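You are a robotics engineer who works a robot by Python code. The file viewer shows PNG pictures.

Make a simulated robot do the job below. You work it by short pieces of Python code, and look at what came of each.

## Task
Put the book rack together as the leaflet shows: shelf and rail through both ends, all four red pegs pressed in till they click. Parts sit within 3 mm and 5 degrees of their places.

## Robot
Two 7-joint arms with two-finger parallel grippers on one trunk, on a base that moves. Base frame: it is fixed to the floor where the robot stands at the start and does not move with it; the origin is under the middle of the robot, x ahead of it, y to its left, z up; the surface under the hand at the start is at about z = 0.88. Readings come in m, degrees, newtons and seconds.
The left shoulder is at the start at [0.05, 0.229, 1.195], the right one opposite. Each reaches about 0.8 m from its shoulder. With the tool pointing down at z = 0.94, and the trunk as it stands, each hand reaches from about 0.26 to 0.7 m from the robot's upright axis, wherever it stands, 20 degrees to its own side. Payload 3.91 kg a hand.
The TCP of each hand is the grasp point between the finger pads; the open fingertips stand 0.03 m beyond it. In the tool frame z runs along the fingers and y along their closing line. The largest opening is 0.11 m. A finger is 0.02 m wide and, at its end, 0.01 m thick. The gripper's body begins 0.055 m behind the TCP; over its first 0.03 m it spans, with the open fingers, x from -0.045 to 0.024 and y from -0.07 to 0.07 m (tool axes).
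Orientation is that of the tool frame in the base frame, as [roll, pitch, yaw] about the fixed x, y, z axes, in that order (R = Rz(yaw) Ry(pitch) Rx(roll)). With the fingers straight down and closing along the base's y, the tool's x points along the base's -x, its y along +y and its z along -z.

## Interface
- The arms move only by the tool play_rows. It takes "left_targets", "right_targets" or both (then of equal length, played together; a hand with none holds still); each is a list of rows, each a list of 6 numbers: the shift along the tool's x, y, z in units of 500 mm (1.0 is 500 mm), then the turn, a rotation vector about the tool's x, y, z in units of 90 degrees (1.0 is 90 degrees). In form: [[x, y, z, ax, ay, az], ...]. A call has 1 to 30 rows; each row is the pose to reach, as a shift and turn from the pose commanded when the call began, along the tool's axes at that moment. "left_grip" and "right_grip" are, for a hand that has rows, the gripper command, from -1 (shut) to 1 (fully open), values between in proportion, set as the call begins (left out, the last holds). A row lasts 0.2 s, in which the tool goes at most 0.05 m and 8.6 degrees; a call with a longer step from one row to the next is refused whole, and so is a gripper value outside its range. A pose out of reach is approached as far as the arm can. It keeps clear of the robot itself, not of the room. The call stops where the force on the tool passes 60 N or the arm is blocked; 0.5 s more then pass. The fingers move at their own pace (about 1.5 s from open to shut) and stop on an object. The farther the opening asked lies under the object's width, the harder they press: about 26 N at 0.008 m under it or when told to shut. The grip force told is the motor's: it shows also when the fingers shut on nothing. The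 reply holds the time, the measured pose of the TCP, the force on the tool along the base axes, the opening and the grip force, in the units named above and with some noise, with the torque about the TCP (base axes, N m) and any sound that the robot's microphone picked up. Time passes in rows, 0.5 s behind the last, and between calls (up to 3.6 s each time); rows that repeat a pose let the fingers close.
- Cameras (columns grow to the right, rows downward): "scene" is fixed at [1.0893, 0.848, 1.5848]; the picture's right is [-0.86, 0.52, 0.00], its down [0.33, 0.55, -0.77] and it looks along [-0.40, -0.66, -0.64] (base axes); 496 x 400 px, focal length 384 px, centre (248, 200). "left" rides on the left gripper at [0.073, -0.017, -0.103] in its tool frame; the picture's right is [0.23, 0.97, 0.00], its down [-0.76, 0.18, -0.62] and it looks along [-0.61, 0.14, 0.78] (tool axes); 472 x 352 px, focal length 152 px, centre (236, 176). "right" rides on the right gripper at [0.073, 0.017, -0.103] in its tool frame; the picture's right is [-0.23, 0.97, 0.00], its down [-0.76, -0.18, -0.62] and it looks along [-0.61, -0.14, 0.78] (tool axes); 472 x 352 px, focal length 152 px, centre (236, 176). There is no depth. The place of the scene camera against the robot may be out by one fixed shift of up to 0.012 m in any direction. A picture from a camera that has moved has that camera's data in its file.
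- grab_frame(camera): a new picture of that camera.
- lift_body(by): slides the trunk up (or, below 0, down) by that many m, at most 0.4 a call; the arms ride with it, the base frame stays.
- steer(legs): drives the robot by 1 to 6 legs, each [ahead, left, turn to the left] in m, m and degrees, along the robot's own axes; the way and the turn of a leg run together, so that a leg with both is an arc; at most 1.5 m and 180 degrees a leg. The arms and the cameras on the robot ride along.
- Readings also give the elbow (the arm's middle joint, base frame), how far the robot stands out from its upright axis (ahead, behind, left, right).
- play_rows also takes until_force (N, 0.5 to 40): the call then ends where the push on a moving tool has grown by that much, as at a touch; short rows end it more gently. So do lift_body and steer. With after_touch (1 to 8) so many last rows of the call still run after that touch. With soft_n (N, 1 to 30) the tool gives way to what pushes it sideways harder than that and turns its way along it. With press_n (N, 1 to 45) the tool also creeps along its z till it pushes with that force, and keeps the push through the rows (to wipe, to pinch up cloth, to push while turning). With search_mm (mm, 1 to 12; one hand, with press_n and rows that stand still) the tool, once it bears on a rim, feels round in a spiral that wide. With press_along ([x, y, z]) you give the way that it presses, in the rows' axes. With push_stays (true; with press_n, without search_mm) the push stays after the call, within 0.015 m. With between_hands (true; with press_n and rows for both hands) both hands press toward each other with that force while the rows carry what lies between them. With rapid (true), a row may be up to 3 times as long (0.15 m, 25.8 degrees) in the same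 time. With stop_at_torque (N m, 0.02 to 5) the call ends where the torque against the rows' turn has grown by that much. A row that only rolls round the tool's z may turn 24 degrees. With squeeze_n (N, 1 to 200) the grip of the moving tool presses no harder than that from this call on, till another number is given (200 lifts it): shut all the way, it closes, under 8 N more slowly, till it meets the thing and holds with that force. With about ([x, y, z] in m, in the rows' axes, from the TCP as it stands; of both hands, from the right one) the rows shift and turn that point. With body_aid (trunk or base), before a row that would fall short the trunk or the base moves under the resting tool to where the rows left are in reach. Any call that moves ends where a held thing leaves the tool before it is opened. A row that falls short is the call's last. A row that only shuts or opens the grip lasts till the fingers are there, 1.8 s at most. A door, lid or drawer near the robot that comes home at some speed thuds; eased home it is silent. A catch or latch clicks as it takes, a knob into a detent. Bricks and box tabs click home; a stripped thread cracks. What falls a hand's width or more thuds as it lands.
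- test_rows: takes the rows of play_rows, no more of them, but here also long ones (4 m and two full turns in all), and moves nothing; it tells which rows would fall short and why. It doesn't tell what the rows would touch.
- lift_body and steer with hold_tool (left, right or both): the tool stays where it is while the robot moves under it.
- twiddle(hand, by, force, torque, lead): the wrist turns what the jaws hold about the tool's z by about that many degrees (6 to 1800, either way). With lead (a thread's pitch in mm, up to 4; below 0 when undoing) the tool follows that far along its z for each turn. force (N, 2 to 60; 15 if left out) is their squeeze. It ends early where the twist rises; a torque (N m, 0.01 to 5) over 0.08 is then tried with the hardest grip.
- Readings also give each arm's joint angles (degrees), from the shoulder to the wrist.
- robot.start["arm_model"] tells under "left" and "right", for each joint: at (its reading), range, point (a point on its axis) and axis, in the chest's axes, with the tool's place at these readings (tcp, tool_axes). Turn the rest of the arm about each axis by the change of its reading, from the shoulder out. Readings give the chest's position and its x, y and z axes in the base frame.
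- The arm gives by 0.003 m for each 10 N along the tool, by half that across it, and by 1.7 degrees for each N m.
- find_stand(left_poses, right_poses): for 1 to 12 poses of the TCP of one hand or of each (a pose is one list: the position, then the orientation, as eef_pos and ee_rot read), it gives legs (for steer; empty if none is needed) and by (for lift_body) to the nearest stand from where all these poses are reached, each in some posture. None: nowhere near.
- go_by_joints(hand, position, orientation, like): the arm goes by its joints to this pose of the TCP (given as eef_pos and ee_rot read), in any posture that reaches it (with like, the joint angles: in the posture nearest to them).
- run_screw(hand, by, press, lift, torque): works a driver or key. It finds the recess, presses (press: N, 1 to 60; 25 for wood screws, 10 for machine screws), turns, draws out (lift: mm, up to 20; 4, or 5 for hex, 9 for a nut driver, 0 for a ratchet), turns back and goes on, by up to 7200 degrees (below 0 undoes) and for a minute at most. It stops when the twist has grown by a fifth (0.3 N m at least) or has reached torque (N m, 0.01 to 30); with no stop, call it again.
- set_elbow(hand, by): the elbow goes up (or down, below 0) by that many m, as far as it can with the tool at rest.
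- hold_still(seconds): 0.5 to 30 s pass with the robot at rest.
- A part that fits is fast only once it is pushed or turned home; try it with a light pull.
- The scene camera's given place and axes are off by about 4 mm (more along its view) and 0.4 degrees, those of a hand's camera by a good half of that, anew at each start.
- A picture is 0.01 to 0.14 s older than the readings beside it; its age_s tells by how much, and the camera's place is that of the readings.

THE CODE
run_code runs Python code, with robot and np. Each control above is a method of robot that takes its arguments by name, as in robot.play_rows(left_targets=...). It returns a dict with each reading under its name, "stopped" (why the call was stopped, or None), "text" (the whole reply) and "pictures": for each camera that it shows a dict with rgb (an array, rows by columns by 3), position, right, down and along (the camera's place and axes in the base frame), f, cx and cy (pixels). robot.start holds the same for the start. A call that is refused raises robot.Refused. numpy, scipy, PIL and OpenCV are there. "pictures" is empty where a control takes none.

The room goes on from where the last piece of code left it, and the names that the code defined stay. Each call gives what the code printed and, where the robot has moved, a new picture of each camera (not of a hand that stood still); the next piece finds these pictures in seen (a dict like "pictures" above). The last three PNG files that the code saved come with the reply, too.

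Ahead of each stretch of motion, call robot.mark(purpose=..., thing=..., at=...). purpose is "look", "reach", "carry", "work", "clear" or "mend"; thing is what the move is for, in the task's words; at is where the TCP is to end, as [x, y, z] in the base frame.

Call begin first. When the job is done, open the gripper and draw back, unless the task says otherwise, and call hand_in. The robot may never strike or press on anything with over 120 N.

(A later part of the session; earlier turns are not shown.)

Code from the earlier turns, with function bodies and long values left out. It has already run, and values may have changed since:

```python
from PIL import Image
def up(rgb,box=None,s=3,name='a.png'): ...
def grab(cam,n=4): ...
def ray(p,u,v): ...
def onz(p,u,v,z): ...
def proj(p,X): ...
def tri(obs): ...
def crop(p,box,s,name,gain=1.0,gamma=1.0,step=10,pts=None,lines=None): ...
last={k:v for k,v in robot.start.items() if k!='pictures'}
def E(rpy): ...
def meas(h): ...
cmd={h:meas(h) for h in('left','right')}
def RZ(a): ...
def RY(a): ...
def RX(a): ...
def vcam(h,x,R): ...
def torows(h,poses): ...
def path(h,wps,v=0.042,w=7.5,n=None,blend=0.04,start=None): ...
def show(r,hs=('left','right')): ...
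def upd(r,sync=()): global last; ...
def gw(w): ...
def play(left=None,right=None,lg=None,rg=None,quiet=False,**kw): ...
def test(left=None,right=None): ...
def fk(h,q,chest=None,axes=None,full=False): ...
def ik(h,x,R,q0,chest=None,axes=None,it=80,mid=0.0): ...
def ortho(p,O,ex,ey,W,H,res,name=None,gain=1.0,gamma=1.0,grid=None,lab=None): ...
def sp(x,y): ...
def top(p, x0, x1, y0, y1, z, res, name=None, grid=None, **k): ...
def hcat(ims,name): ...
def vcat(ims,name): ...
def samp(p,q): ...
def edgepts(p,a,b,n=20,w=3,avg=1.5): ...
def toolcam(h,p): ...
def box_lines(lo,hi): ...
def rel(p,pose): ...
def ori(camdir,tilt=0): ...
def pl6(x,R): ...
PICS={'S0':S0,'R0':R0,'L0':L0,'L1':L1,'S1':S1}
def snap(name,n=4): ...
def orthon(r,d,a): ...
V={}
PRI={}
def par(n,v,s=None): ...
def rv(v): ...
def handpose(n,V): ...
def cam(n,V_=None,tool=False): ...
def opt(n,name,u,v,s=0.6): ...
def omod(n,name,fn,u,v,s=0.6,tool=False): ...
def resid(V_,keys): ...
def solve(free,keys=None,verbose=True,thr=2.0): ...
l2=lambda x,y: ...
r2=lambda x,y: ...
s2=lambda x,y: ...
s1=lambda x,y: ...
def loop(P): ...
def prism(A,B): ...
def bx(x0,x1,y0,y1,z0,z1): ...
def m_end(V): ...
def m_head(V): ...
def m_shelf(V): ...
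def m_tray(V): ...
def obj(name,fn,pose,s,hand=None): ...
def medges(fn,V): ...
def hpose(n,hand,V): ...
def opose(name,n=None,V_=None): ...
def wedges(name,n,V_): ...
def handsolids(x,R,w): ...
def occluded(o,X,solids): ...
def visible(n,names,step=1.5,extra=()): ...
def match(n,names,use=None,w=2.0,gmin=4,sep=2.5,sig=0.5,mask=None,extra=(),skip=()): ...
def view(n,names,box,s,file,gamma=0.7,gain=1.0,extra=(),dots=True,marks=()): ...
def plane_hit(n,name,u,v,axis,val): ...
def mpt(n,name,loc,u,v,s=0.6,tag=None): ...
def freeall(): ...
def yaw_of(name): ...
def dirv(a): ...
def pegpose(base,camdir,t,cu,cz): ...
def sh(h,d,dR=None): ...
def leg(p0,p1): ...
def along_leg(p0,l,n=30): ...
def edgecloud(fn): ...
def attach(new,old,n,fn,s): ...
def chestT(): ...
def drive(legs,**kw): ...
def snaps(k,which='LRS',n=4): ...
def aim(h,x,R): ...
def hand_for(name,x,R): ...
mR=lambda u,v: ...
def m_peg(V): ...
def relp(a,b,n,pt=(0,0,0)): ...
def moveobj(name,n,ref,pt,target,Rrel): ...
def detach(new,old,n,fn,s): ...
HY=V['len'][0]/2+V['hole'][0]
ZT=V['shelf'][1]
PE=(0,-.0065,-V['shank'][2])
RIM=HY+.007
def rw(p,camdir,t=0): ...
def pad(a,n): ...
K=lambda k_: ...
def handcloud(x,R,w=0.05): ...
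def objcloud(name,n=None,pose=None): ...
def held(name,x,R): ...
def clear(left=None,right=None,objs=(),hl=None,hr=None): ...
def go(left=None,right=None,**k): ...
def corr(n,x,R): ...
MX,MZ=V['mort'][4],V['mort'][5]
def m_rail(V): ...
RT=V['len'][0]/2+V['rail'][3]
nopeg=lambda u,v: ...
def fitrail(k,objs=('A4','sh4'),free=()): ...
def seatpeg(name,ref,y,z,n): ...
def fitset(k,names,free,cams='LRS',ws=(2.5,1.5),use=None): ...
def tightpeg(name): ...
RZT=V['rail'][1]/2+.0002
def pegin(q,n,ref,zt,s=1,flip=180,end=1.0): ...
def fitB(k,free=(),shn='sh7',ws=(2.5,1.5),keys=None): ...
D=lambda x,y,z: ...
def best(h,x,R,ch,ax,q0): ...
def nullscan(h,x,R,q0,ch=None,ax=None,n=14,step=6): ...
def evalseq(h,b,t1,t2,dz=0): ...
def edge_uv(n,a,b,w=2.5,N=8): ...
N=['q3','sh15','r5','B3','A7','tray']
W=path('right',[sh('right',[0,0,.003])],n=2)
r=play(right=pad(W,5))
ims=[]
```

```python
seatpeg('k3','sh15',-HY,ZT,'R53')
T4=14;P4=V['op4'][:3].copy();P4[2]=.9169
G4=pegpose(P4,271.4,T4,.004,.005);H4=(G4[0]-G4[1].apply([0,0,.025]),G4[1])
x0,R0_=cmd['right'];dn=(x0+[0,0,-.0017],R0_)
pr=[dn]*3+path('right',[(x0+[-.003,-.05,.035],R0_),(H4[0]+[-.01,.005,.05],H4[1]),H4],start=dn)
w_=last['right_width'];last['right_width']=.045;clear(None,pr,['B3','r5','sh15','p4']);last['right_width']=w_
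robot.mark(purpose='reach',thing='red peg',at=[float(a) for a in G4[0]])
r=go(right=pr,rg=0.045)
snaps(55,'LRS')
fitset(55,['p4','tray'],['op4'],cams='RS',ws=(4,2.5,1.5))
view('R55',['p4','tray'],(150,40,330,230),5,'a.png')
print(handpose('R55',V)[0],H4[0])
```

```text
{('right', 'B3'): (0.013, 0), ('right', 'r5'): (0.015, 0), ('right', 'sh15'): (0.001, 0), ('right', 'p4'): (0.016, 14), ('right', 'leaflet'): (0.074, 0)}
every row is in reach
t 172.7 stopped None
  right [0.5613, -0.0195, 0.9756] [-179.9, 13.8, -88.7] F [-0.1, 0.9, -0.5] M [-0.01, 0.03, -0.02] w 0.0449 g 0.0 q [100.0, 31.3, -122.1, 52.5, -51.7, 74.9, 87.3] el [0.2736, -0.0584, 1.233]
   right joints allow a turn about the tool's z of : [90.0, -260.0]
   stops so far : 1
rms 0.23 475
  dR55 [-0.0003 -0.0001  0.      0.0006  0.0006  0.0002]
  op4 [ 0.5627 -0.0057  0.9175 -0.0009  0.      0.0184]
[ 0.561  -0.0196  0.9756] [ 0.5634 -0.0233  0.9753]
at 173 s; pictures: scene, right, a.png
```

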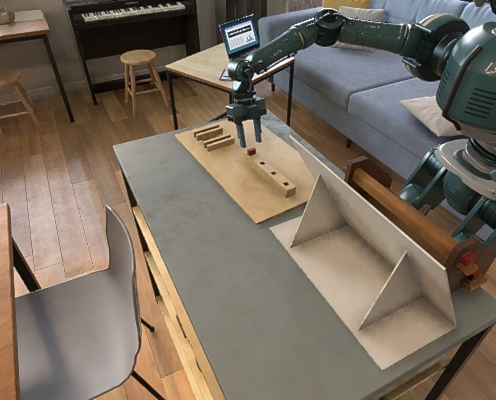

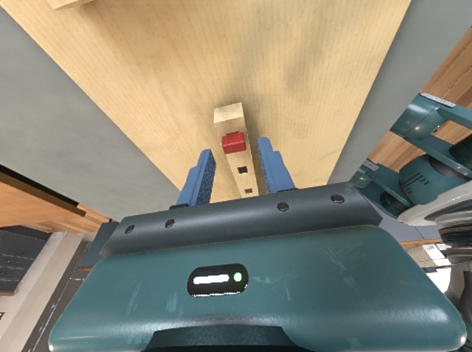

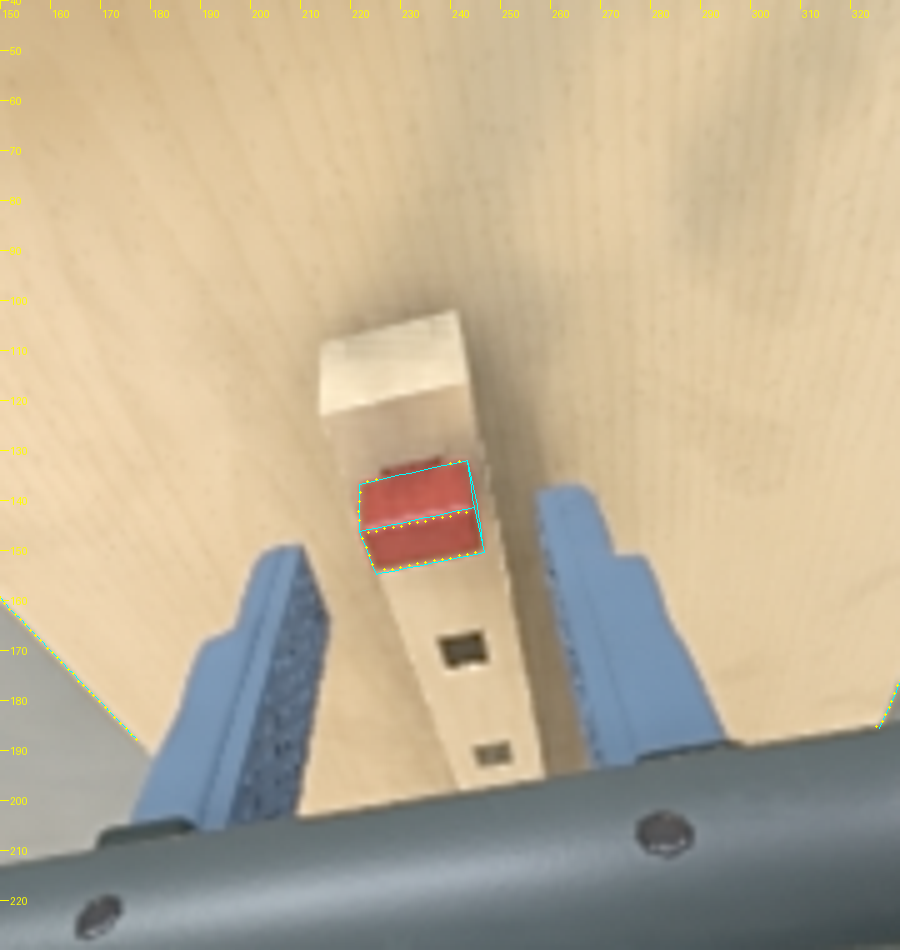

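```python
P4=V['op4'][:3].copy();P4[2]=.917;G4=pegpose(P4,271.2,T4,.004,.005)
g=corr('R55',*G4);g=(G4[0]+.8*(g[0]-G4[0]),g[1])
play(right=path('right',[g],n=4),rg=0.04,quiet=True)
e=G4[0]-meas('right')[0];print('err',e)
if np.linalg.norm(e)>.0016: r=play(right=pad([sh('right',e)],5),rg=0)
else: r=play(right=[cmd['right']],rg=0)
snaps(56,'LRS')
obj('p4b',m_head,np.r_[P4,V['op4'][3:]],[.001,.0005,.0002,.01,.02,.02])
fitset(56,['p4b','tray'],['op4b'],cams='RS',ws=(2.5,1.5))
attach('q4','p4b','R56',m_peg,[.001]*3+[.02]*3)
view('R56',['p4b','tray'],(180,100,290,200),8,'a.png')
print(opose('q4','R56')[0],handpose('R56',V)[0],G4[0])
```

```text
err [-0.0002  0.0016  0.003 ]
t 174.9 stopped None
  right [0.5633, -0.0178, 0.9538] [-179.9, 13.8, -88.7] F [0.1, -0.9, -1.3] M [-0.01, -0.03, 0.03] w 0.0247 g 26.5 q [97.3, 30.3, -121.9, 51.1, -52.0, 73.0, 86.7] el [0.272, -0.0577, 1.2215]
   left_mean force : [0.12, -0.09, -0.2]
   right_mean force : [-0.18, -0.13, -0.16]
   right joints allow a turn about the tool's z of : [90.0, -260.0]
   stops so far : 1
rms 0.23 470
  dR56 [-0.0003  0.0003 -0.0007  0.0008  0.0007  0.    ]
  op4b [ 0.5628 -0.0061  0.917  -0.0108  0.0024  0.0158]
q4 [-0.0024  0.      0.0378  2.093  -2.0786 -0.2617]
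[ 0.5628 -0.0061  0.917 ] [ 0.563  -0.0175  0.9531] [ 0.563  -0.017   0.9511]
at 175 s; pictures: scene, right, a.png
```

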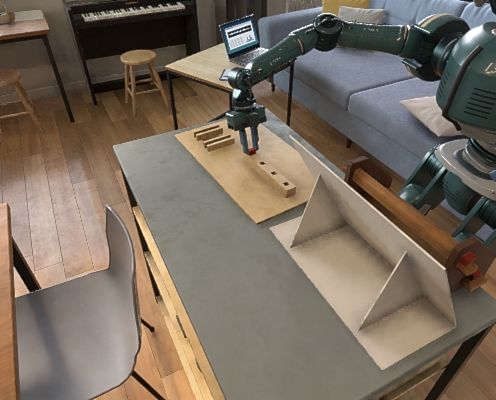

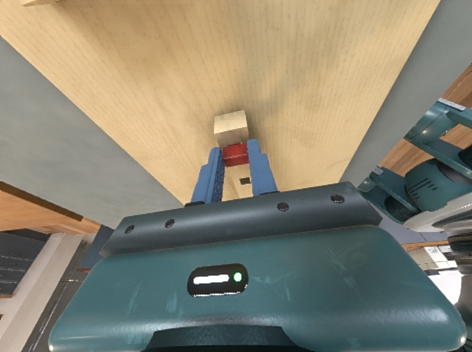

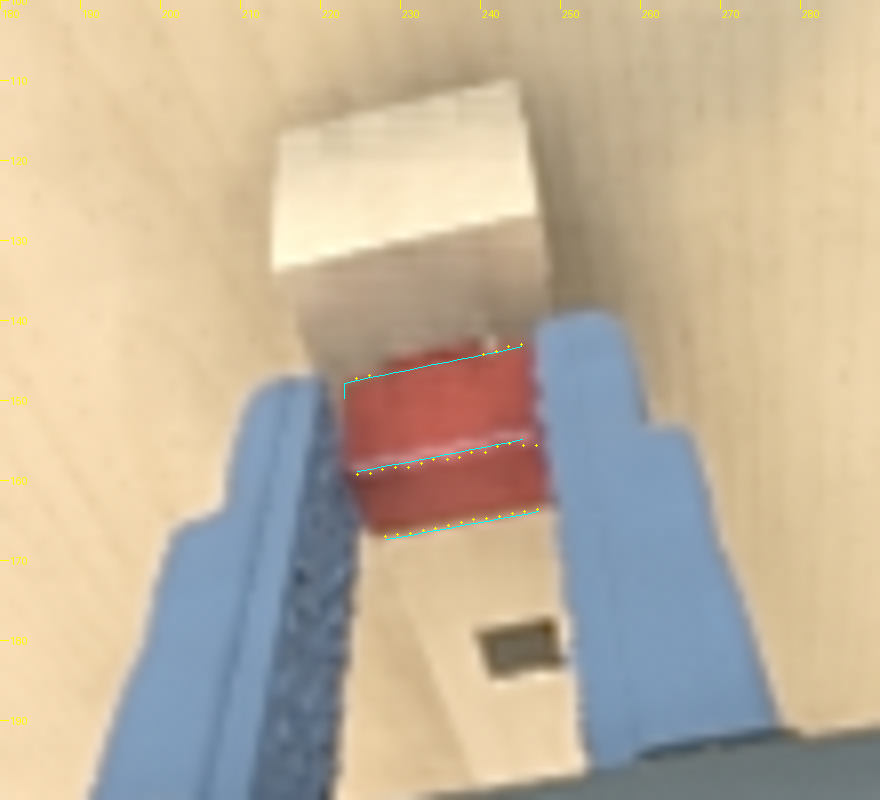

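```python
obj('sh16',m_shelf,V['osh15'].copy(),[.002,.002,.001,.004,.004,.01]);obj('B4',m_end,V['oB3'].copy(),[.002,.002,.0005,.01,.003,.01])
obj('r6',m_rail,V['or5'].copy(),[.002,.002,.001,.004,.02,.01]);obj('A8',m_end,V['oA7'].copy(),[.002,.002,.0005,.02,.003,.01])
N=['q4','sh16','r6','B4','A8','k3','tray']
fitset(56,N,['osh16','or6','oB4','oA8'],cams='LS',ws=(3,2,1.5))
print(relp('r6','B4','R56',(0,-RT,0))[0]-[MX,0,MZ],relp('r6','sh16','R56'))
tightpeg('oq4');PRI['oq4'][0][1]=V['oq4'][1]=.0003
Hv=moveobj('q4','R56','r6',PE,(0,-(RIM+.022),RZT+.022),RX(9))
Fin=moveobj('q4','R56','r6',(0,0,0),(0,-HY,RZT),RX(0))
x0,R0_=cmd['right']
pr=path('right',[(x0+[0,0,.055],R0_),(Hv[0]+[.01,-.05,.005],Hv[1]),Hv],v=.034,blend=.02)
clear(None,pr,['B4','r6'],hr='q4');clear(None,[Fin],['B4','r6'])
robot.mark(purpose='carry',thing='red peg',at=[float(a) for a in Fin[0]])
r=go(right=pr)
snaps(57)
fitset(57,N,['osh16','or6','oB4','oq4'],ws=(4,2.5,1.5),use=['q4','sh16','r6','B4','A8','tray'])
print(relp('q4','r6','R57',PE)[0]-[0,-RIM,RZT],relp('q4','r6','R57',PE)[1],relp('r6','B4','R57',(0,-RT,0))[0]-[MX,0,MZ])
view('R57',N,(170,70,300,200),7,'a.png');view('S57',N,(315,130,365,185),14,'b.png')
```

```text
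rms 0.26 1280
  dL56 [ 0.0001  0.0008  0.0003  0.0011 -0.0006  0.0015]
  osh16 [ 0.4072  0.4791  0.8813 -0.0015 -0.0022 -0.0676]
  or6 [ 0.4685  0.4758  0.9982  0.0015 -0.0188 -0.0718]
  oB4 [ 0.4032  0.3224  0.8805 -0.0008  0.0014 -0.0684]
  oA8 [ 0.425   0.636   0.8793  0.0043  0.0017 -0.0692]
[-0.0013 -0.0332 -0.0017] (array([0.0617, 0.0008, 0.1167]), array([ 0.21, -0.94, -0.24]))
{('right', 'B4'): (0.034, 12), ('q4', 'B4'): (0.026, 12), ('right', 'r6'): (0.056, 12), ('q4', 'r6'): (0.025, 12)}
{('right', 'B4'): (0.002, 0), ('right', 'r6'): (0.005, 0), ('right', 'leaflet'): (0.07, 0)}
every row is in reach
t 178.0 stopped None
  right [0.4516, 0.262, 1.0868] [-178.7, 23.9, -93.2] F [0.1, -0.3, 0.3] M [0.0, 0.0, -0.03] w 0.0247 g 26.0 q [121.2, 27.0, -116.9, 102.8, -49.8, 54.2, 139.4] el [0.2508, -0.0349, 1.335]
   right joints allow a turn about the tool's z of : [60.0, -320.0]
   stops so far : 1
rms 0.33 1584
  big ('S57', 'q4', 2) [1.2 0.3]
  dL57 [ 0.0001  0.0008  0.0005  0.0016 -0.0006  0.0015]
  dR57 [ 0.0007  0.0006 -0.001   0.0017  0.0007 -0.0011]
  osh16 [ 0.4073  0.4792  0.8818 -0.0015 -0.0011 -0.0689]
  or6 [ 0.4687  0.4758  0.9985  0.0005 -0.0154 -0.0711]
  oB4 [ 0.403   0.3223  0.8805 -0.0008  0.0019 -0.0663]
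  oq4 [-0.0014  0.      0.0365  2.0806 -2.0631 -0.267 ]
[-0.0001 -0.0216  0.0209] [8.51 0.59 0.03] [-0.001  -0.0333 -0.0013]
at 178 s; pictures: scene, right, a.png, b.png
```

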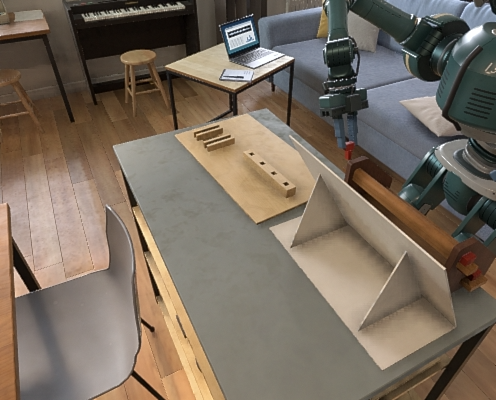

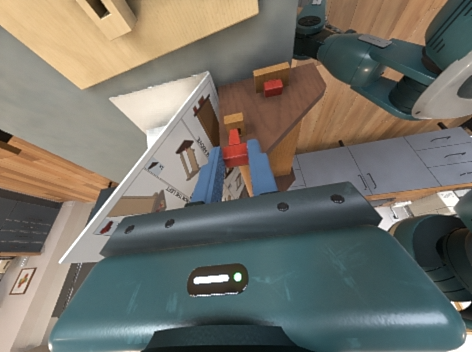

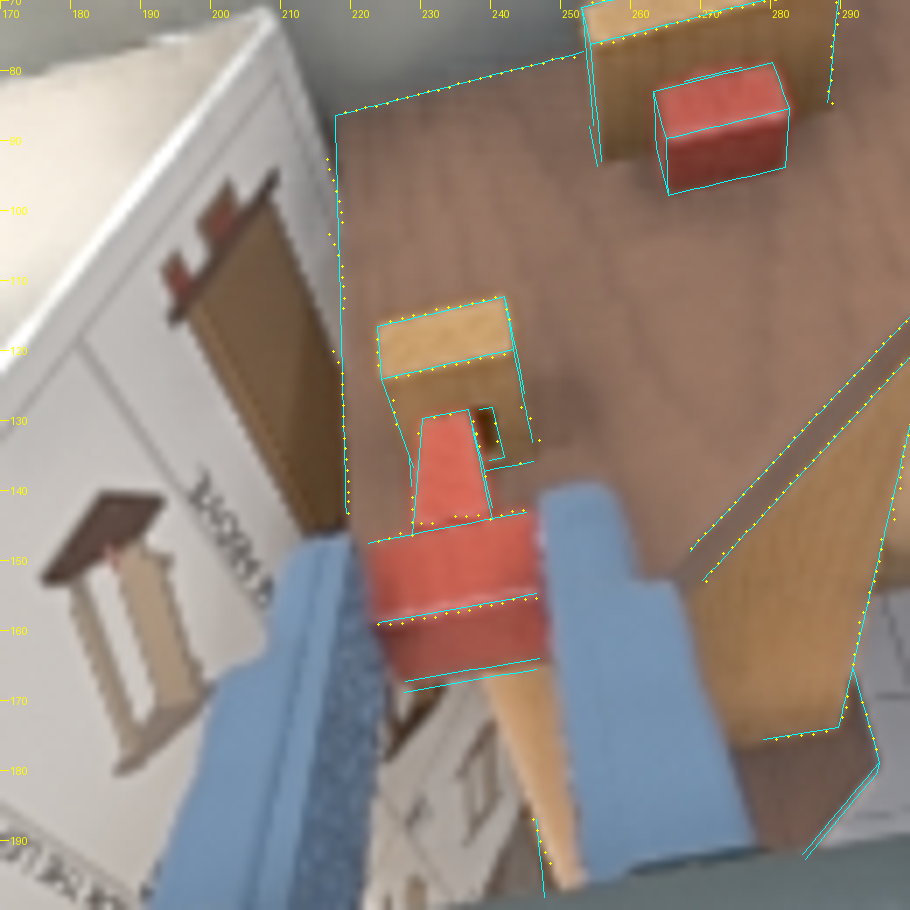

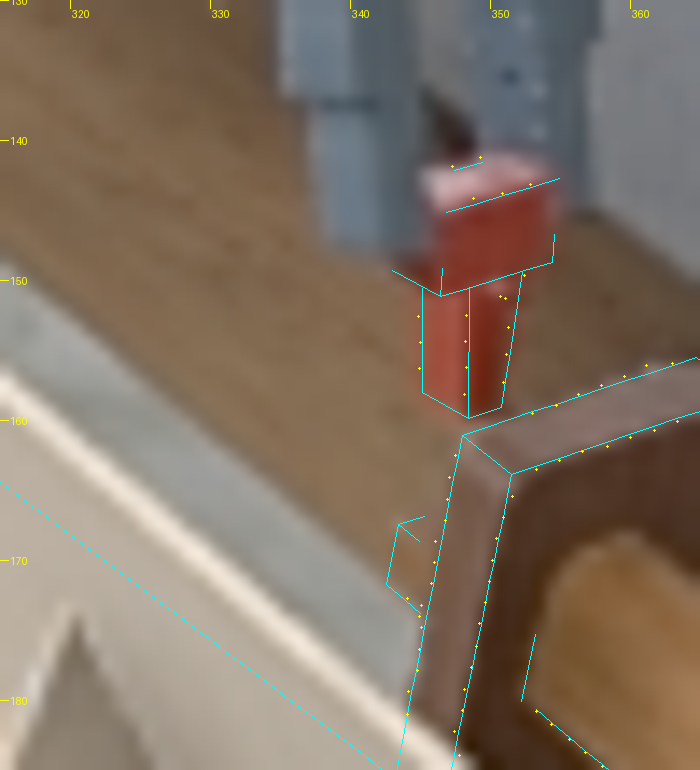

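```python
PRI['oq4'][0][:3]=[-.0024,0,.0377];PRI['oq4'][1][:3]=[.0003,.0003,.00003];V['oq4'][:3]=PRI['oq4'][0][:3]
solve(['oq4'],[k for k in K(57) if k[1]=='q4' and k[0]=='R57']);print(V['oq4'])
print(relp('q4','r6','R57',PE)[0]-[0,-RIM,RZT],relp('q4','r6','R57',PE)[1])
Hv=moveobj('q4','R57','r6',PE,(0,-(RIM-.0003),RZT+.0045),RX(9))
r=play(right=path('right',[(Hv[0]+[0,-.003,.006],Hv[1]),Hv],v=.012,blend=.006))
snaps(58)
fitset(58,N,['or6'],ws=(3,2,1.5))
print(relp('q4','r6','R58',PE)[0]-[0,-RIM,RZT],relp('q4','r6','R58',PE)[1],'rim to face',relp('B4','r6','R58',(MX,-.0067,MZ))[0]+[0,RIM,0])
view('R58',N,(190,90,280,180),10,'a.png');view('S58',N,(325,135,370,185),14,'b.png')
```

```text
rms 0.77 45
[-0.0021 -0.0001  0.0377  2.0766 -2.0637 -0.2648]
[-0.     -0.0206  0.0202] [8.47 0.7  0.2 ]
t 179.3 stopped None
  right [0.4529, 0.2817, 1.0707] [-177.9, 24.3, -93.2] F [0.3, -0.7, 0.4] M [-0.01, 0.02, 0.0] w 0.0247 g 25.8 q [120.1, 24.0, -117.5, 103.0, -51.4, 50.4, 142.0] el [0.2624, -0.021, 1.3323]
   right joints allow a turn about the tool's z of : [60.0, -320.0]
   stops so far : 1
rms 0.32 1555
  dL58 [ 0.0002  0.0009  0.0005  0.0011 -0.0008  0.0012]
  dR58 [0.0013 0.0015 0.0014 0.0013 0.0003 0.    ]
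  or6 [ 0.4686  0.4759  0.9984  0.0007 -0.0188 -0.0723]
[0.0014 0.0005 0.0066] [ 8.84  0.15 -0.  ] rim to face [0.0011 0.0143 0.0013]
at 179 s; pictures: scene, right, a.png, b.png
```

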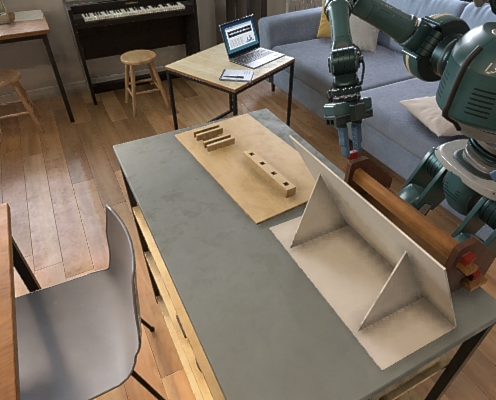

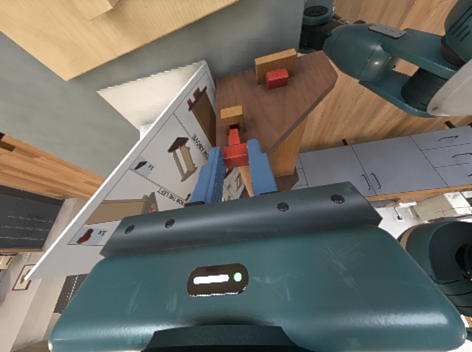

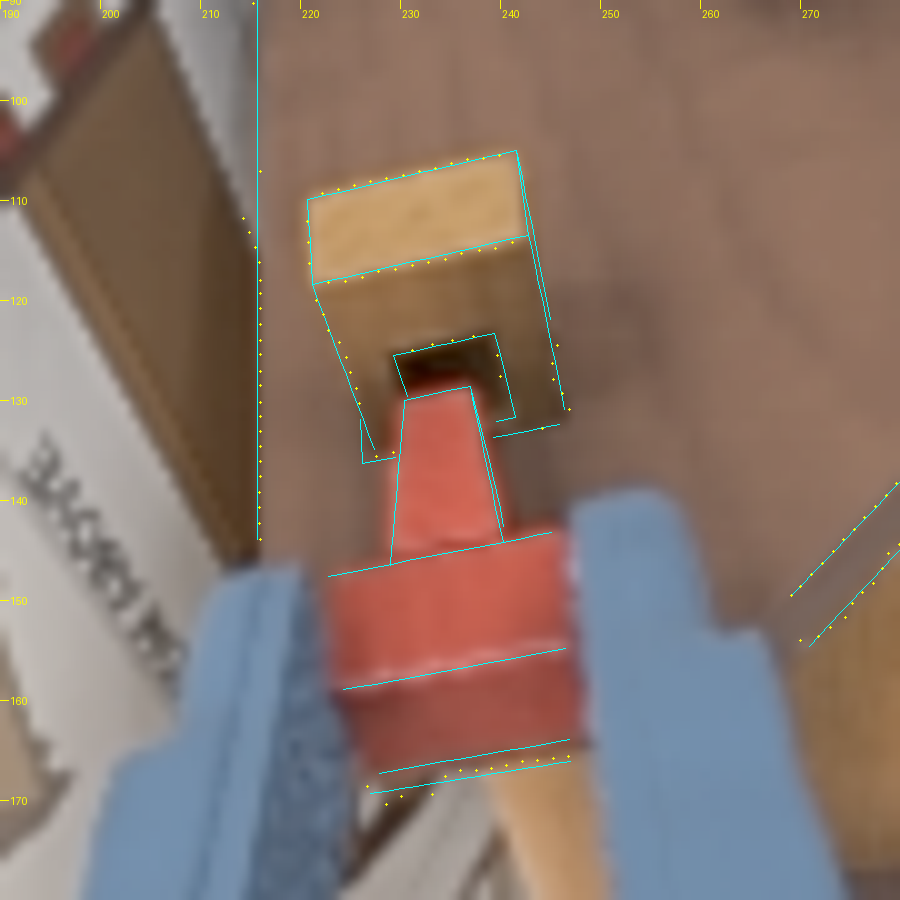

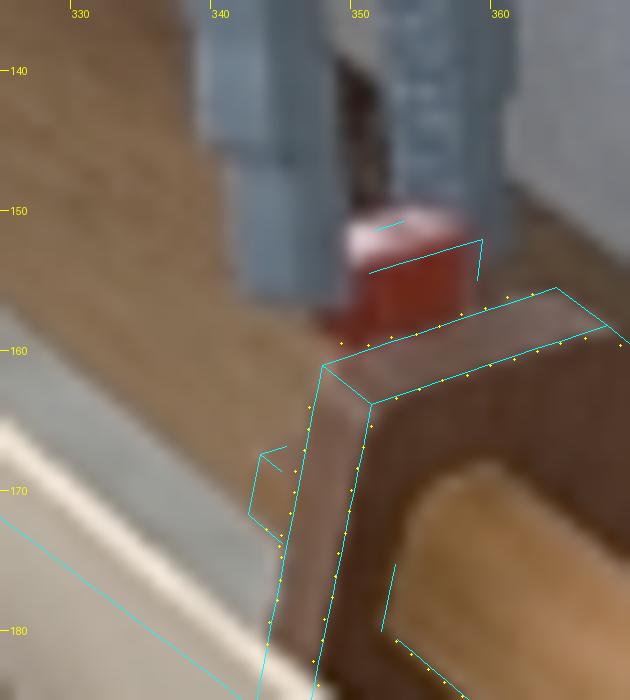

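```python
W=[moveobj('q4','R58','r6',PE,(0,-(RIM-.0012),RZT+.0035),RX(9))]+pegin('q4','R58','r6',RZT,s=-1,flip=0,end=.7)
W=[(x+[0,-.0002,0],R) if i<5 else (x,R) for i,(x,R) in enumerate(W)]
robot.mark(purpose='work',thing='red peg',at=[float(a) for a in W[-1][0]-[0,0,.011]])
r=go(right=W,until_force=6)
snaps(59)
obj('sh17',m_shelf,V['osh16'].copy(),[.001,.002,.0005,.002,.002,.005]);obj('B5',m_end,V['oB4'].copy(),[.001,.002,.0003,.01,.002,.005]);obj('r7',m_rail,V['or6'].copy(),[.001,.002,.0005,.003,.02,.005])
N=['q4','sh17','r7','B5','A8','k3','tray']
fitset(59,N,['osh17','oB5','or7'],ws=(3,2,1.5),use=['sh17','B5','r7','tray'])
print(relp('q4','r7','R59',PE)[0]-[0,-RIM,RZT],relp('q4','r7','R59',PE)[1])
view('R59',N,(190,90,280,180),10,'a.png')
```

```text
every row is in reach
t 182.1 stopped None
  right [0.453, 0.2898, 1.0541] [-177.7, 16.0, -93.1] F [-1.4, 0.5, 3.2] M [0.0, 0.02, 0.0] w 0.0247 g 26.1 q [121.9, 16.9, -120.5, 101.5, -54.2, 52.0, 146.9] el [0.2771, 0.0132, 1.3458]
   right joints allow a turn about the tool's z of : [60.0, -330.0]
   stops so far : 1
rms 0.29 1422
  dL59 [ 0.0002  0.0009  0.0005  0.0012 -0.0006  0.0001]
  dR59 [ 0.0001  0.0019 -0.0001  0.0021  0.0012  0.0007]
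  osh17 [ 0.407   0.4792  0.8817 -0.0027 -0.0016 -0.0689]
  oB5 [ 0.4024  0.3222  0.88    0.0034  0.0017 -0.0671]
  or7 [ 0.4685  0.4758  0.9984  0.0003 -0.0215 -0.0718]
[-0.0003  0.     -0.013 ] [0.6  0.04 0.2 ]
at 182 s; pictures: scene, right, a.png
```

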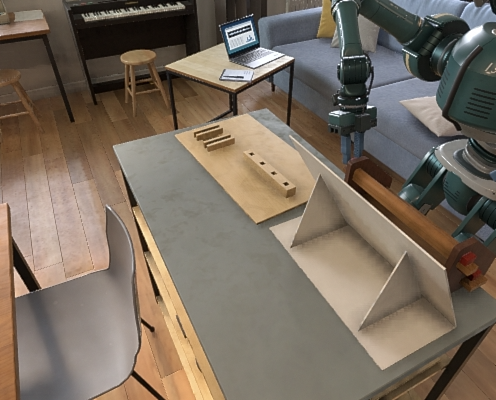

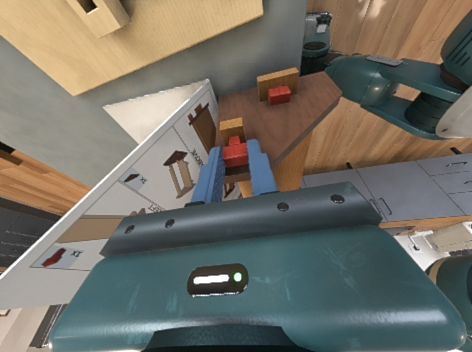

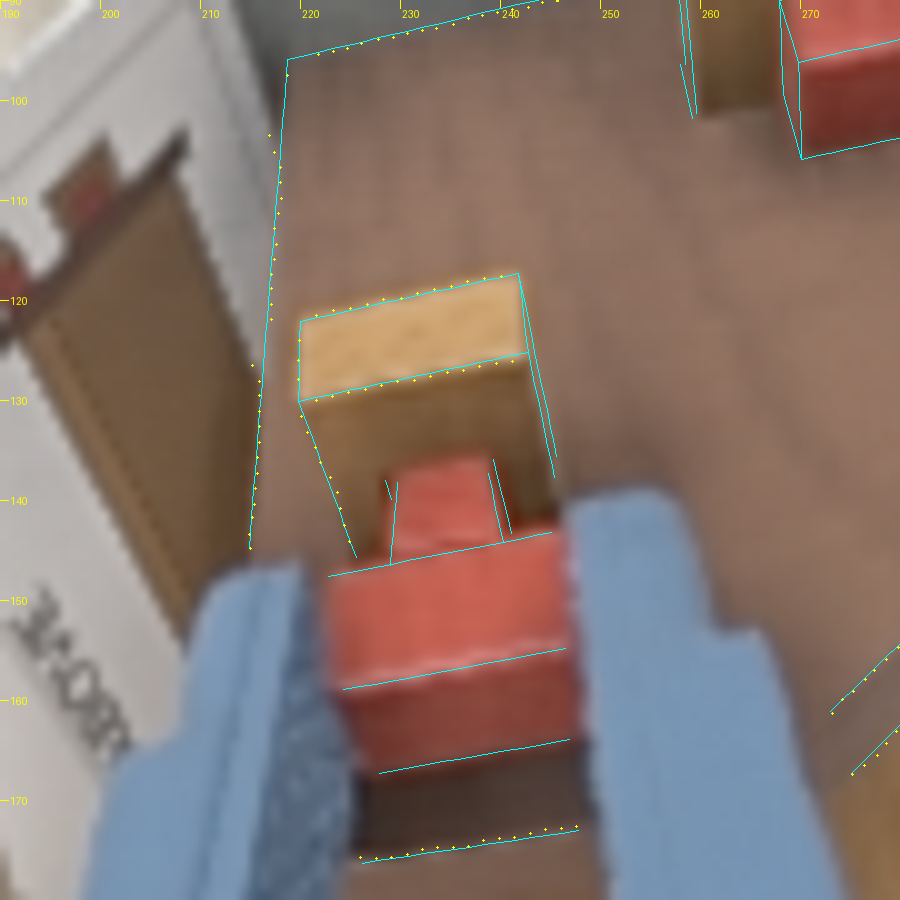

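```python
W=[sh('right',[-.00005*(i+1),0,-.0015*(i+1)]) for i in range(15)]
r=play(right=W,until_force=18)
snaps(60)
fitset(60,N,['osh17','oB5','or7'],ws=(3,2,1.5),use=['sh17','B5','r7','tray'])
print(relp('q4','r7','R60')[0]-[0,-HY,RZT],relp('q4','r7','R60',PE)[1])
view('R60',N,(190,100,280,190),10,'a.png')
```

```text
t 185.7 stopped stopped in row 15 (right hand): the force on the tool changed by as much as was asked; the commanded pose now lies on the row's line, as far along as the tool got
  right [0.4563, 0.2903, 1.0421] [-177.5, 16.2, -93.3] F [1.0, -0.5, 2.9] M [0.01, 0.0, -0.02] w 0.0249 g 26.0 q [120.8, 16.6, -121.5, 101.7, -55.4, 50.1, 147.3] el [0.2803, 0.0145, 1.3407]
   right joints allow a turn about the tool's z of : [60.0, -330.0]
   heard : snap
   stops so far : 1
   stopped in row 15 (right hand) : the force on the tool changed by as much as was asked; the commanded pose now lies on the row's line, as far along as the tool got
rms 0.3 1429
  dL60 [ 0.0001  0.001   0.0006  0.0011 -0.0004  0.0014]
  dR60 [-0.0016  0.0019 -0.0008  0.0024  0.0036  0.0011]
  osh17 [ 0.4073  0.4793  0.8818 -0.0023 -0.0017 -0.0685]
  oB5 [ 0.4028  0.3222  0.8801  0.0034  0.002  -0.0664]
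  or7 [ 0.4688  0.4754  0.9988  0.0008 -0.0211 -0.0694]
[0.0002 0.0004 0.0003] [ 0.78 -0.03 -0.18]
at 186 s; pictures: scene, right, a.png
```

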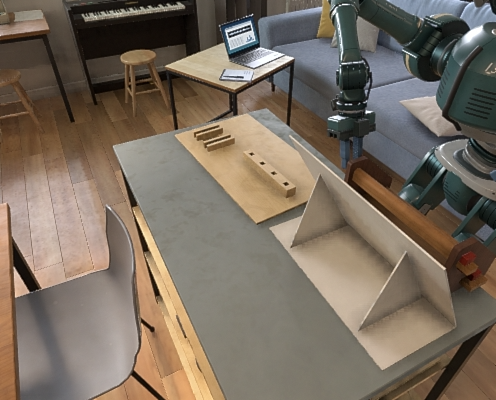

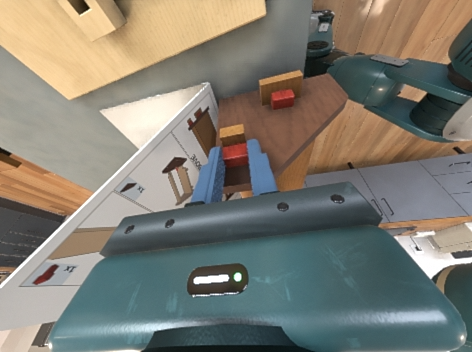

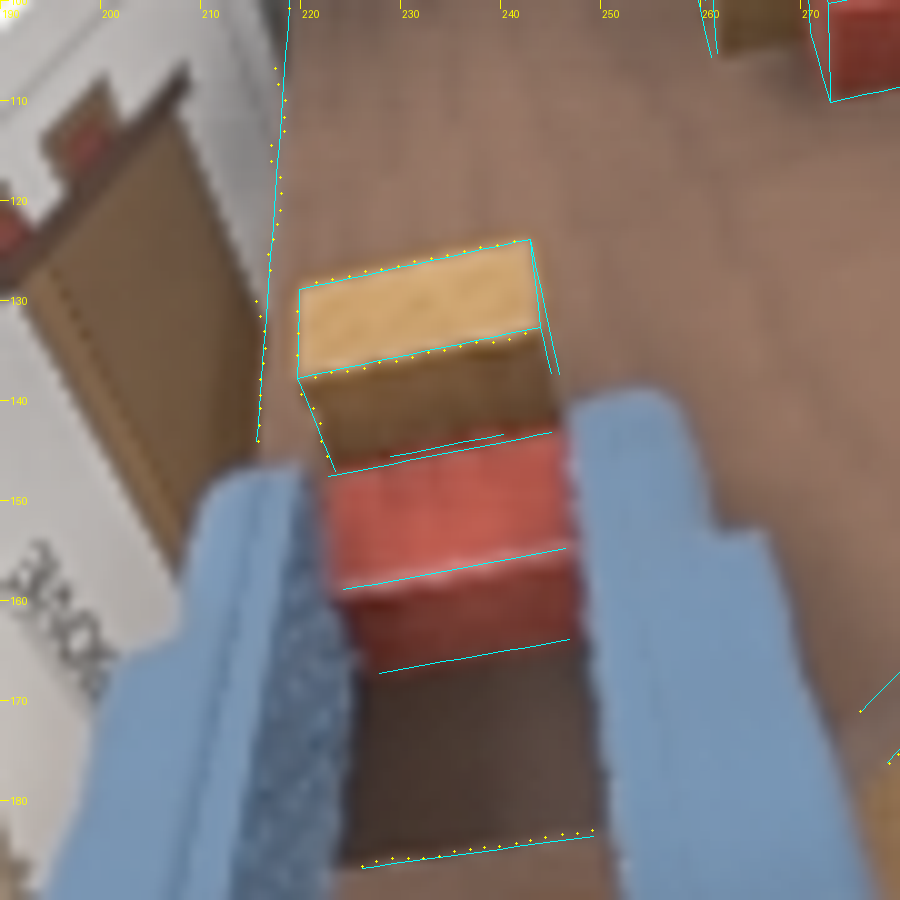

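```python
W=path('right',[sh('right',[-.001,0,.003])],n=2);r=play(right=pad(W,5))
snaps(61,'LRS')
fitset(61,N,['osh17','oB5','or7'],ws=(3,2,1.5),use=['sh17','B5','r7','tray'])
print(relp('q4','r7','R61')[0]-[0,-HY,RZT])
ims=[]
for n in('R60','R61'):
    crop(PICS[n],(195,105,270,175),9,'t.png',gamma=.7,gain=1.2);ims.append(Image.open('t.png').copy())
hcat(ims,'a.png')
```

```text
t 186.7 stopped None
  right [0.452, 0.2914, 1.0429] [-177.9, 15.8, -93.5] F [0.0, -0.7, -2.0] M [0.0, 0.0, -0.03] w 0.0249 g 26.2 q [121.2, 16.4, -121.4, 101.9, -55.1, 50.7, 147.6] el [0.279, 0.0168, 1.3442]
   left_mean force : [0.15, 0.22, 0.01]
   right_mean force : [0.31, 0.4, -2.27]
   right joints allow a turn about the tool's z of : [60.0, -330.0]
   stops so far : 1
rms 0.29 1384
  dL61 [ 0.0001  0.0011  0.0005  0.001  -0.0001  0.001 ]
  dR61 [ 0.0004  0.0002 -0.0004  0.0018  0.0021  0.0011]
  osh17 [ 0.4068  0.4791  0.8817 -0.0031 -0.0015 -0.0719]
  oB5 [ 0.4014  0.3223  0.8803  0.0067 -0.0004 -0.074 ]
  or7 [ 0.4677  0.4747  0.999  -0.0015 -0.0199 -0.0759]
[0.     0.0001 0.0008]
at 187 s; pictures: scene, t.png, a.png
```

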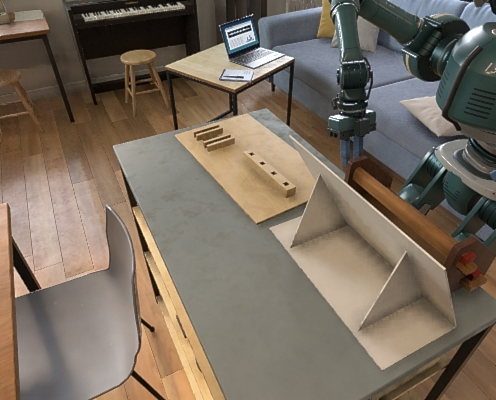

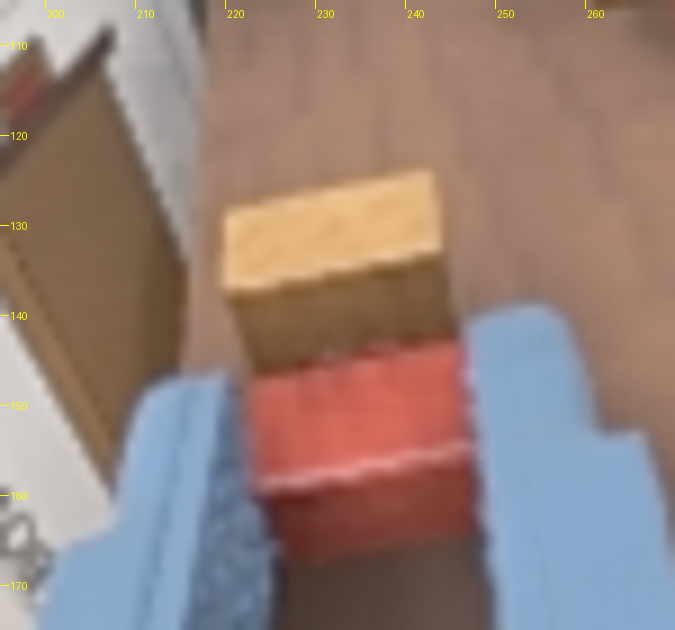

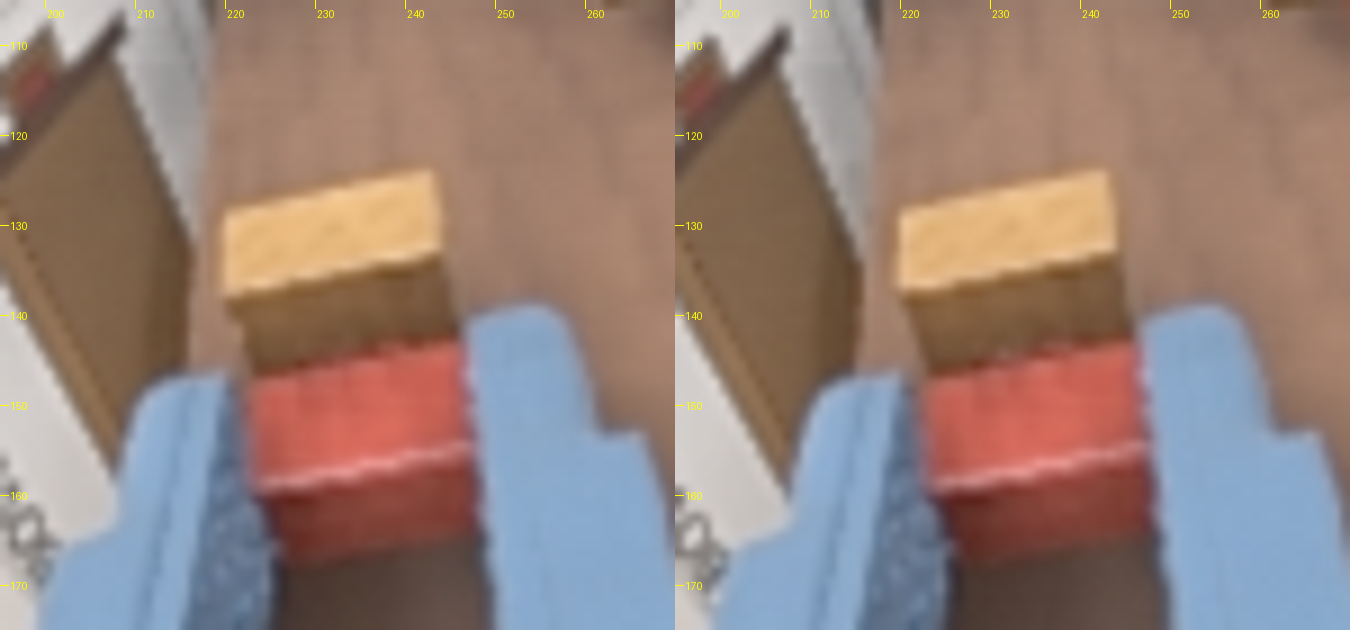

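```python
x0,R0_=cmd['right'];dn=(x0+[0,0,-.001],R0_);Fp=(np.array([.42,.16,1.09]),ori(266,40))
pr=[dn]*3+path('right',[(x0+[-.003,-.05,.025],R0_),Fp],start=dn,v=.035)
pl=path('left',[sh('left',[-.03,.01,.04])],n=6)
w_=last['right_width'];last['right_width']=.10;clear(pl,pr,['B5','r7','A8']);last['right_width']=w_
robot.mark(purpose='clear',thing='book rack',at=[float(a) for a in Fp[0]])
r=go(left=pl,right=pr,lg=.10,rg=0.10)
snaps(62,n=6)
obj('shF',m_shelf,V['osh17'].copy(),[.002,.002,.001,.005,.005,.01]);obj('BF',m_end,V['oB5'].copy(),[.002,.002,.001,.02,.005,.02]);obj('rF',m_rail,V['or7'].copy(),[.002,.002,.001,.005,.03,.01]);obj('AF',m_end,V['oA8'].copy(),[.002,.002,.001,.02,.005,.02])
for nm,ref,y,z in(('f1','shF',HY,ZT),('f2','rF',HY,RZT),('f3','shF',-HY,ZT),('f4','rF',-HY,RZT)):seatpeg(nm,ref,y,z,'R62');PRI['o'+nm][1][:3]=[.001,.0005,.004]
N=['shF','rF','BF','AF','f1','f2','f3','f4','tray']
fitset(62,N,['o'+n for n in N[:-1]],ws=(3,2,1.5))
print('ends',relp('AF','shF','R62',(V['mort'][0],-.007,V['mort'][1])),relp('BF','shF','R62',(V['mort'][0],.007,V['mort'][1])),'rail',relp('rF','shF','R62'))
for nm,ref,y,z in(('f1','shF',HY,ZT),('f2','rF',HY,RZT),('f3','shF',-HY,ZT),('f4','rF',-HY,RZT)):
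    p,a=relp(nm,ref,'R62');print(nm,(p-[0,y,z]).round(4),a)
crop(PICS['R62'],(190,80,310,190),8,'a.png',gamma=.7);crop(PICS['S62'],(320,140,496,310),6,'b.png',gamma=.6,gain=1.2)
```

```text
{('right', 'B5'): (0.002, 0), ('right', 'r7'): (0.035, 0), ('right', 'leaflet'): (0.04, 0)}
every row is in reach
t 189.1 stopped None
  left [0.3457, 0.6197, 1.2126] [180.0, -30.0, -90.2] F [-0.1, -0.6, -0.5] M [0.0, 0.02, -0.01] w 0.0996 g 0.0 q [126.0, 96.6, -79.8, 128.8, -43.1, 101.3, -27.9] el [0.2002, 0.8999, 1.1864]
  right [0.4172, 0.1552, 1.088] [179.5, 39.9, -94.4] F [0.3, 1.1, -0.4] M [0.0, -0.01, 0.0] w 0.0992 g 0.1 q [116.1, 53.8, -115.4, 108.8, -42.1, 58.1, 119.2] el [0.1597, -0.1294, 1.2741]
   left joints allow a turn about the tool's z of : [140.0, -200.0]
   right joints allow a turn about the tool's z of : [70.0, -310.0]
   stops so far : 1
rms 0.32 1403
  dL62 [ 0.0005 -0.0002 -0.0002  0.0002 -0.0011  0.0014]
  dR62 [-0.0004  0.0031  0.0005  0.002  -0.0002 -0.0005]
  oshF [ 0.4065  0.4787  0.881  -0.002  -0.0022 -0.0722]
  orF [ 0.4679  0.4754  0.9983  0.0004 -0.0217 -0.0722]
  oBF [ 0.4013  0.3217  0.8803 -0.0081  0.0027 -0.0768]
  oAF [ 0.4247  0.6359  0.8791  0.0029  0.0005 -0.072 ]
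  of1 [ 0.4183  0.6507  0.9245 -0.0083 -0.0012 -0.0684]
  of2 [ 0.4805  0.6458  1.0063 -0.0046 -0.0059 -0.0742]
  of3 [ 0.3941  0.3082  0.9251 -0.0197  0.0007 -0.0759]
  of4 [ 0.4556  0.3036  1.0069 -0.0007 -0.0165 -0.0748]
ends (array([0.0012, 0.1509, 0.035 ]), array([0.27, 0.16, 0.01])) (array([ 0.0005, -0.1497,  0.0356]), array([-0.36,  0.27, -0.26])) rail (array([0.0618, 0.0009, 0.1172]), array([ 0.18, -1.11, -0.  ]))
f1 [-0.0006  0.0008  0.0009] [-0.36  0.04  0.22]
f2 [ 0.0004 -0.0006  0.0009] [-0.32  0.9  -0.11]
f3 [-0.      0.0004  0.0008] [-1.02  0.12 -0.21]
f4 [ 0.0003 -0.0007  0.0018] [-0.07  0.3  -0.15]
at 189 s; pictures: scene, right, left, a.png, b.png
```

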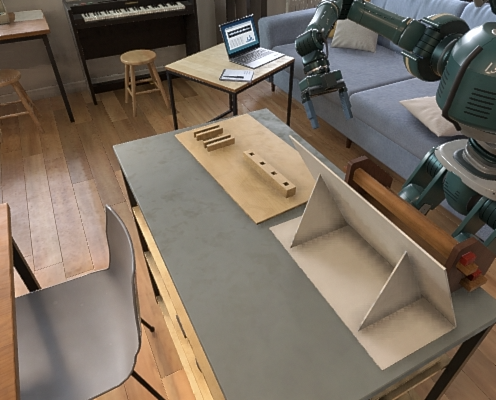

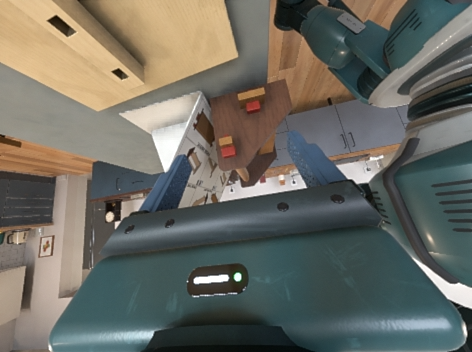

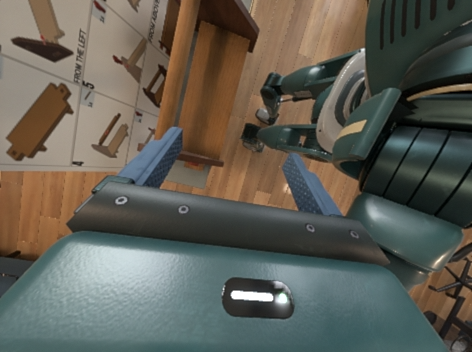

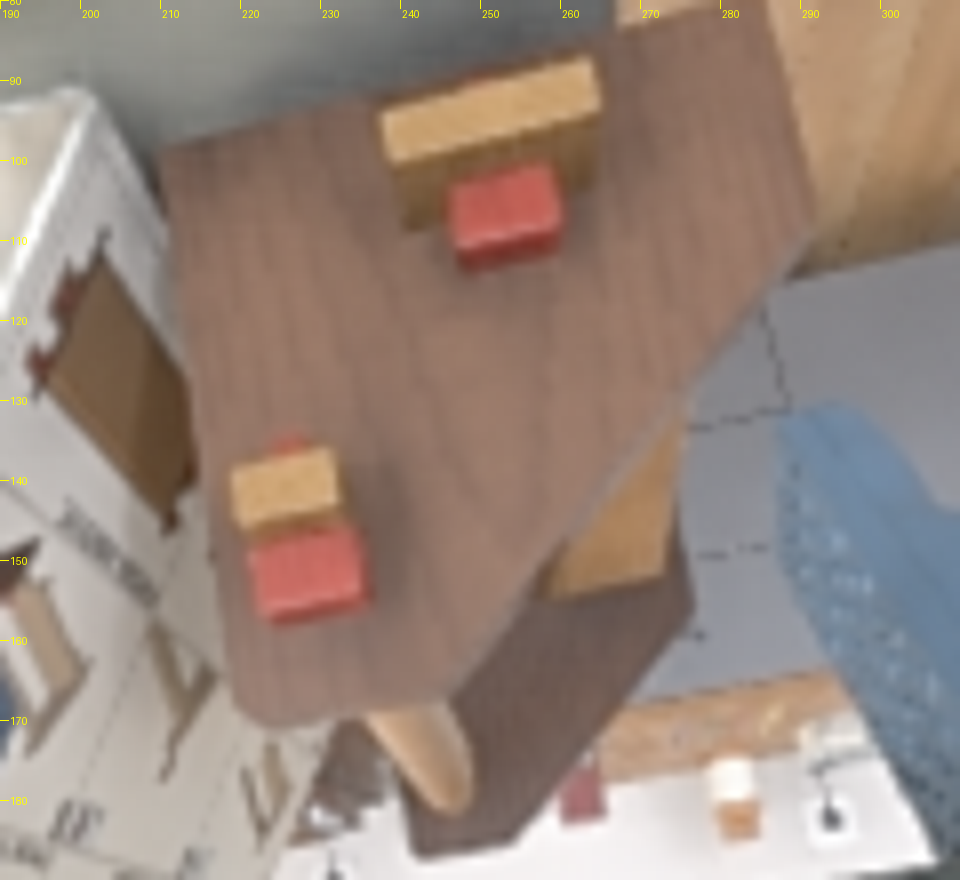

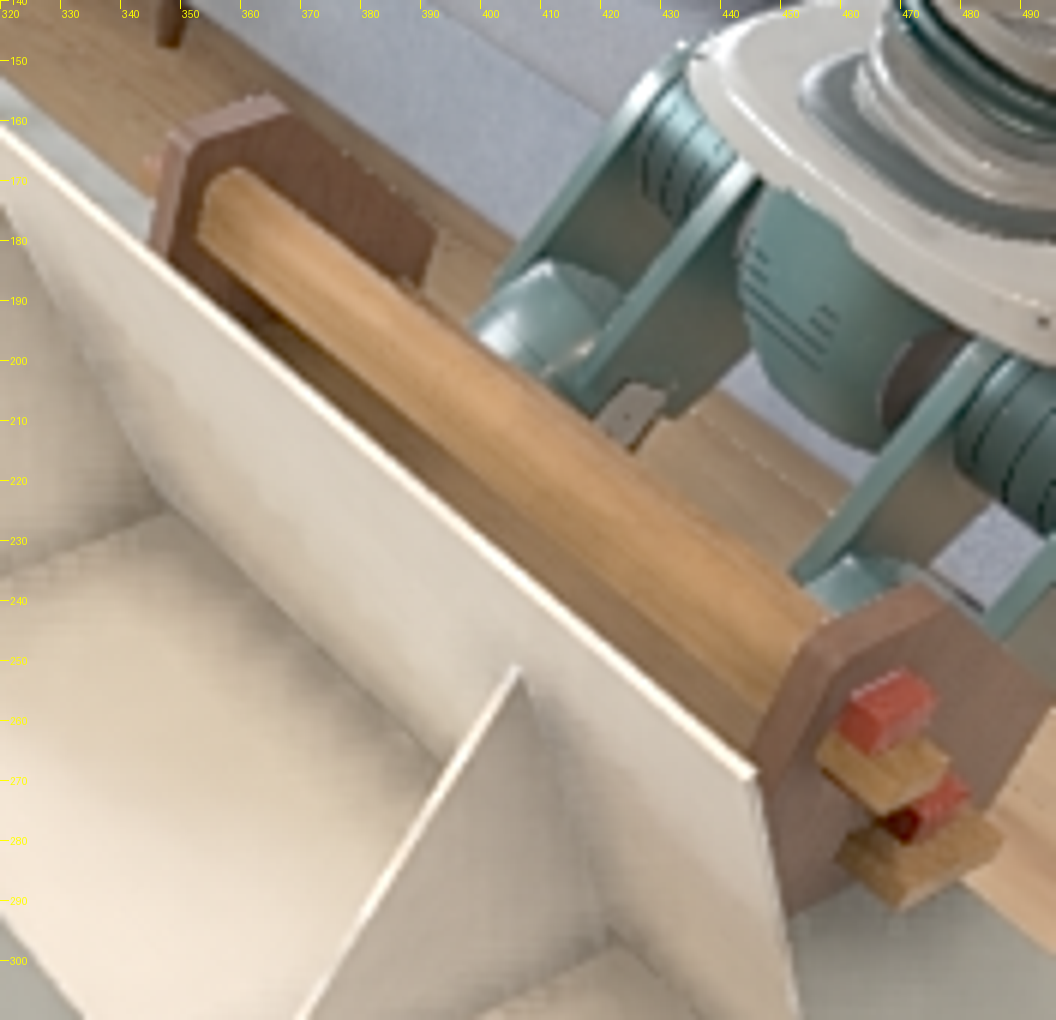

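Request:
hand_in()

```text
Handed in.
```

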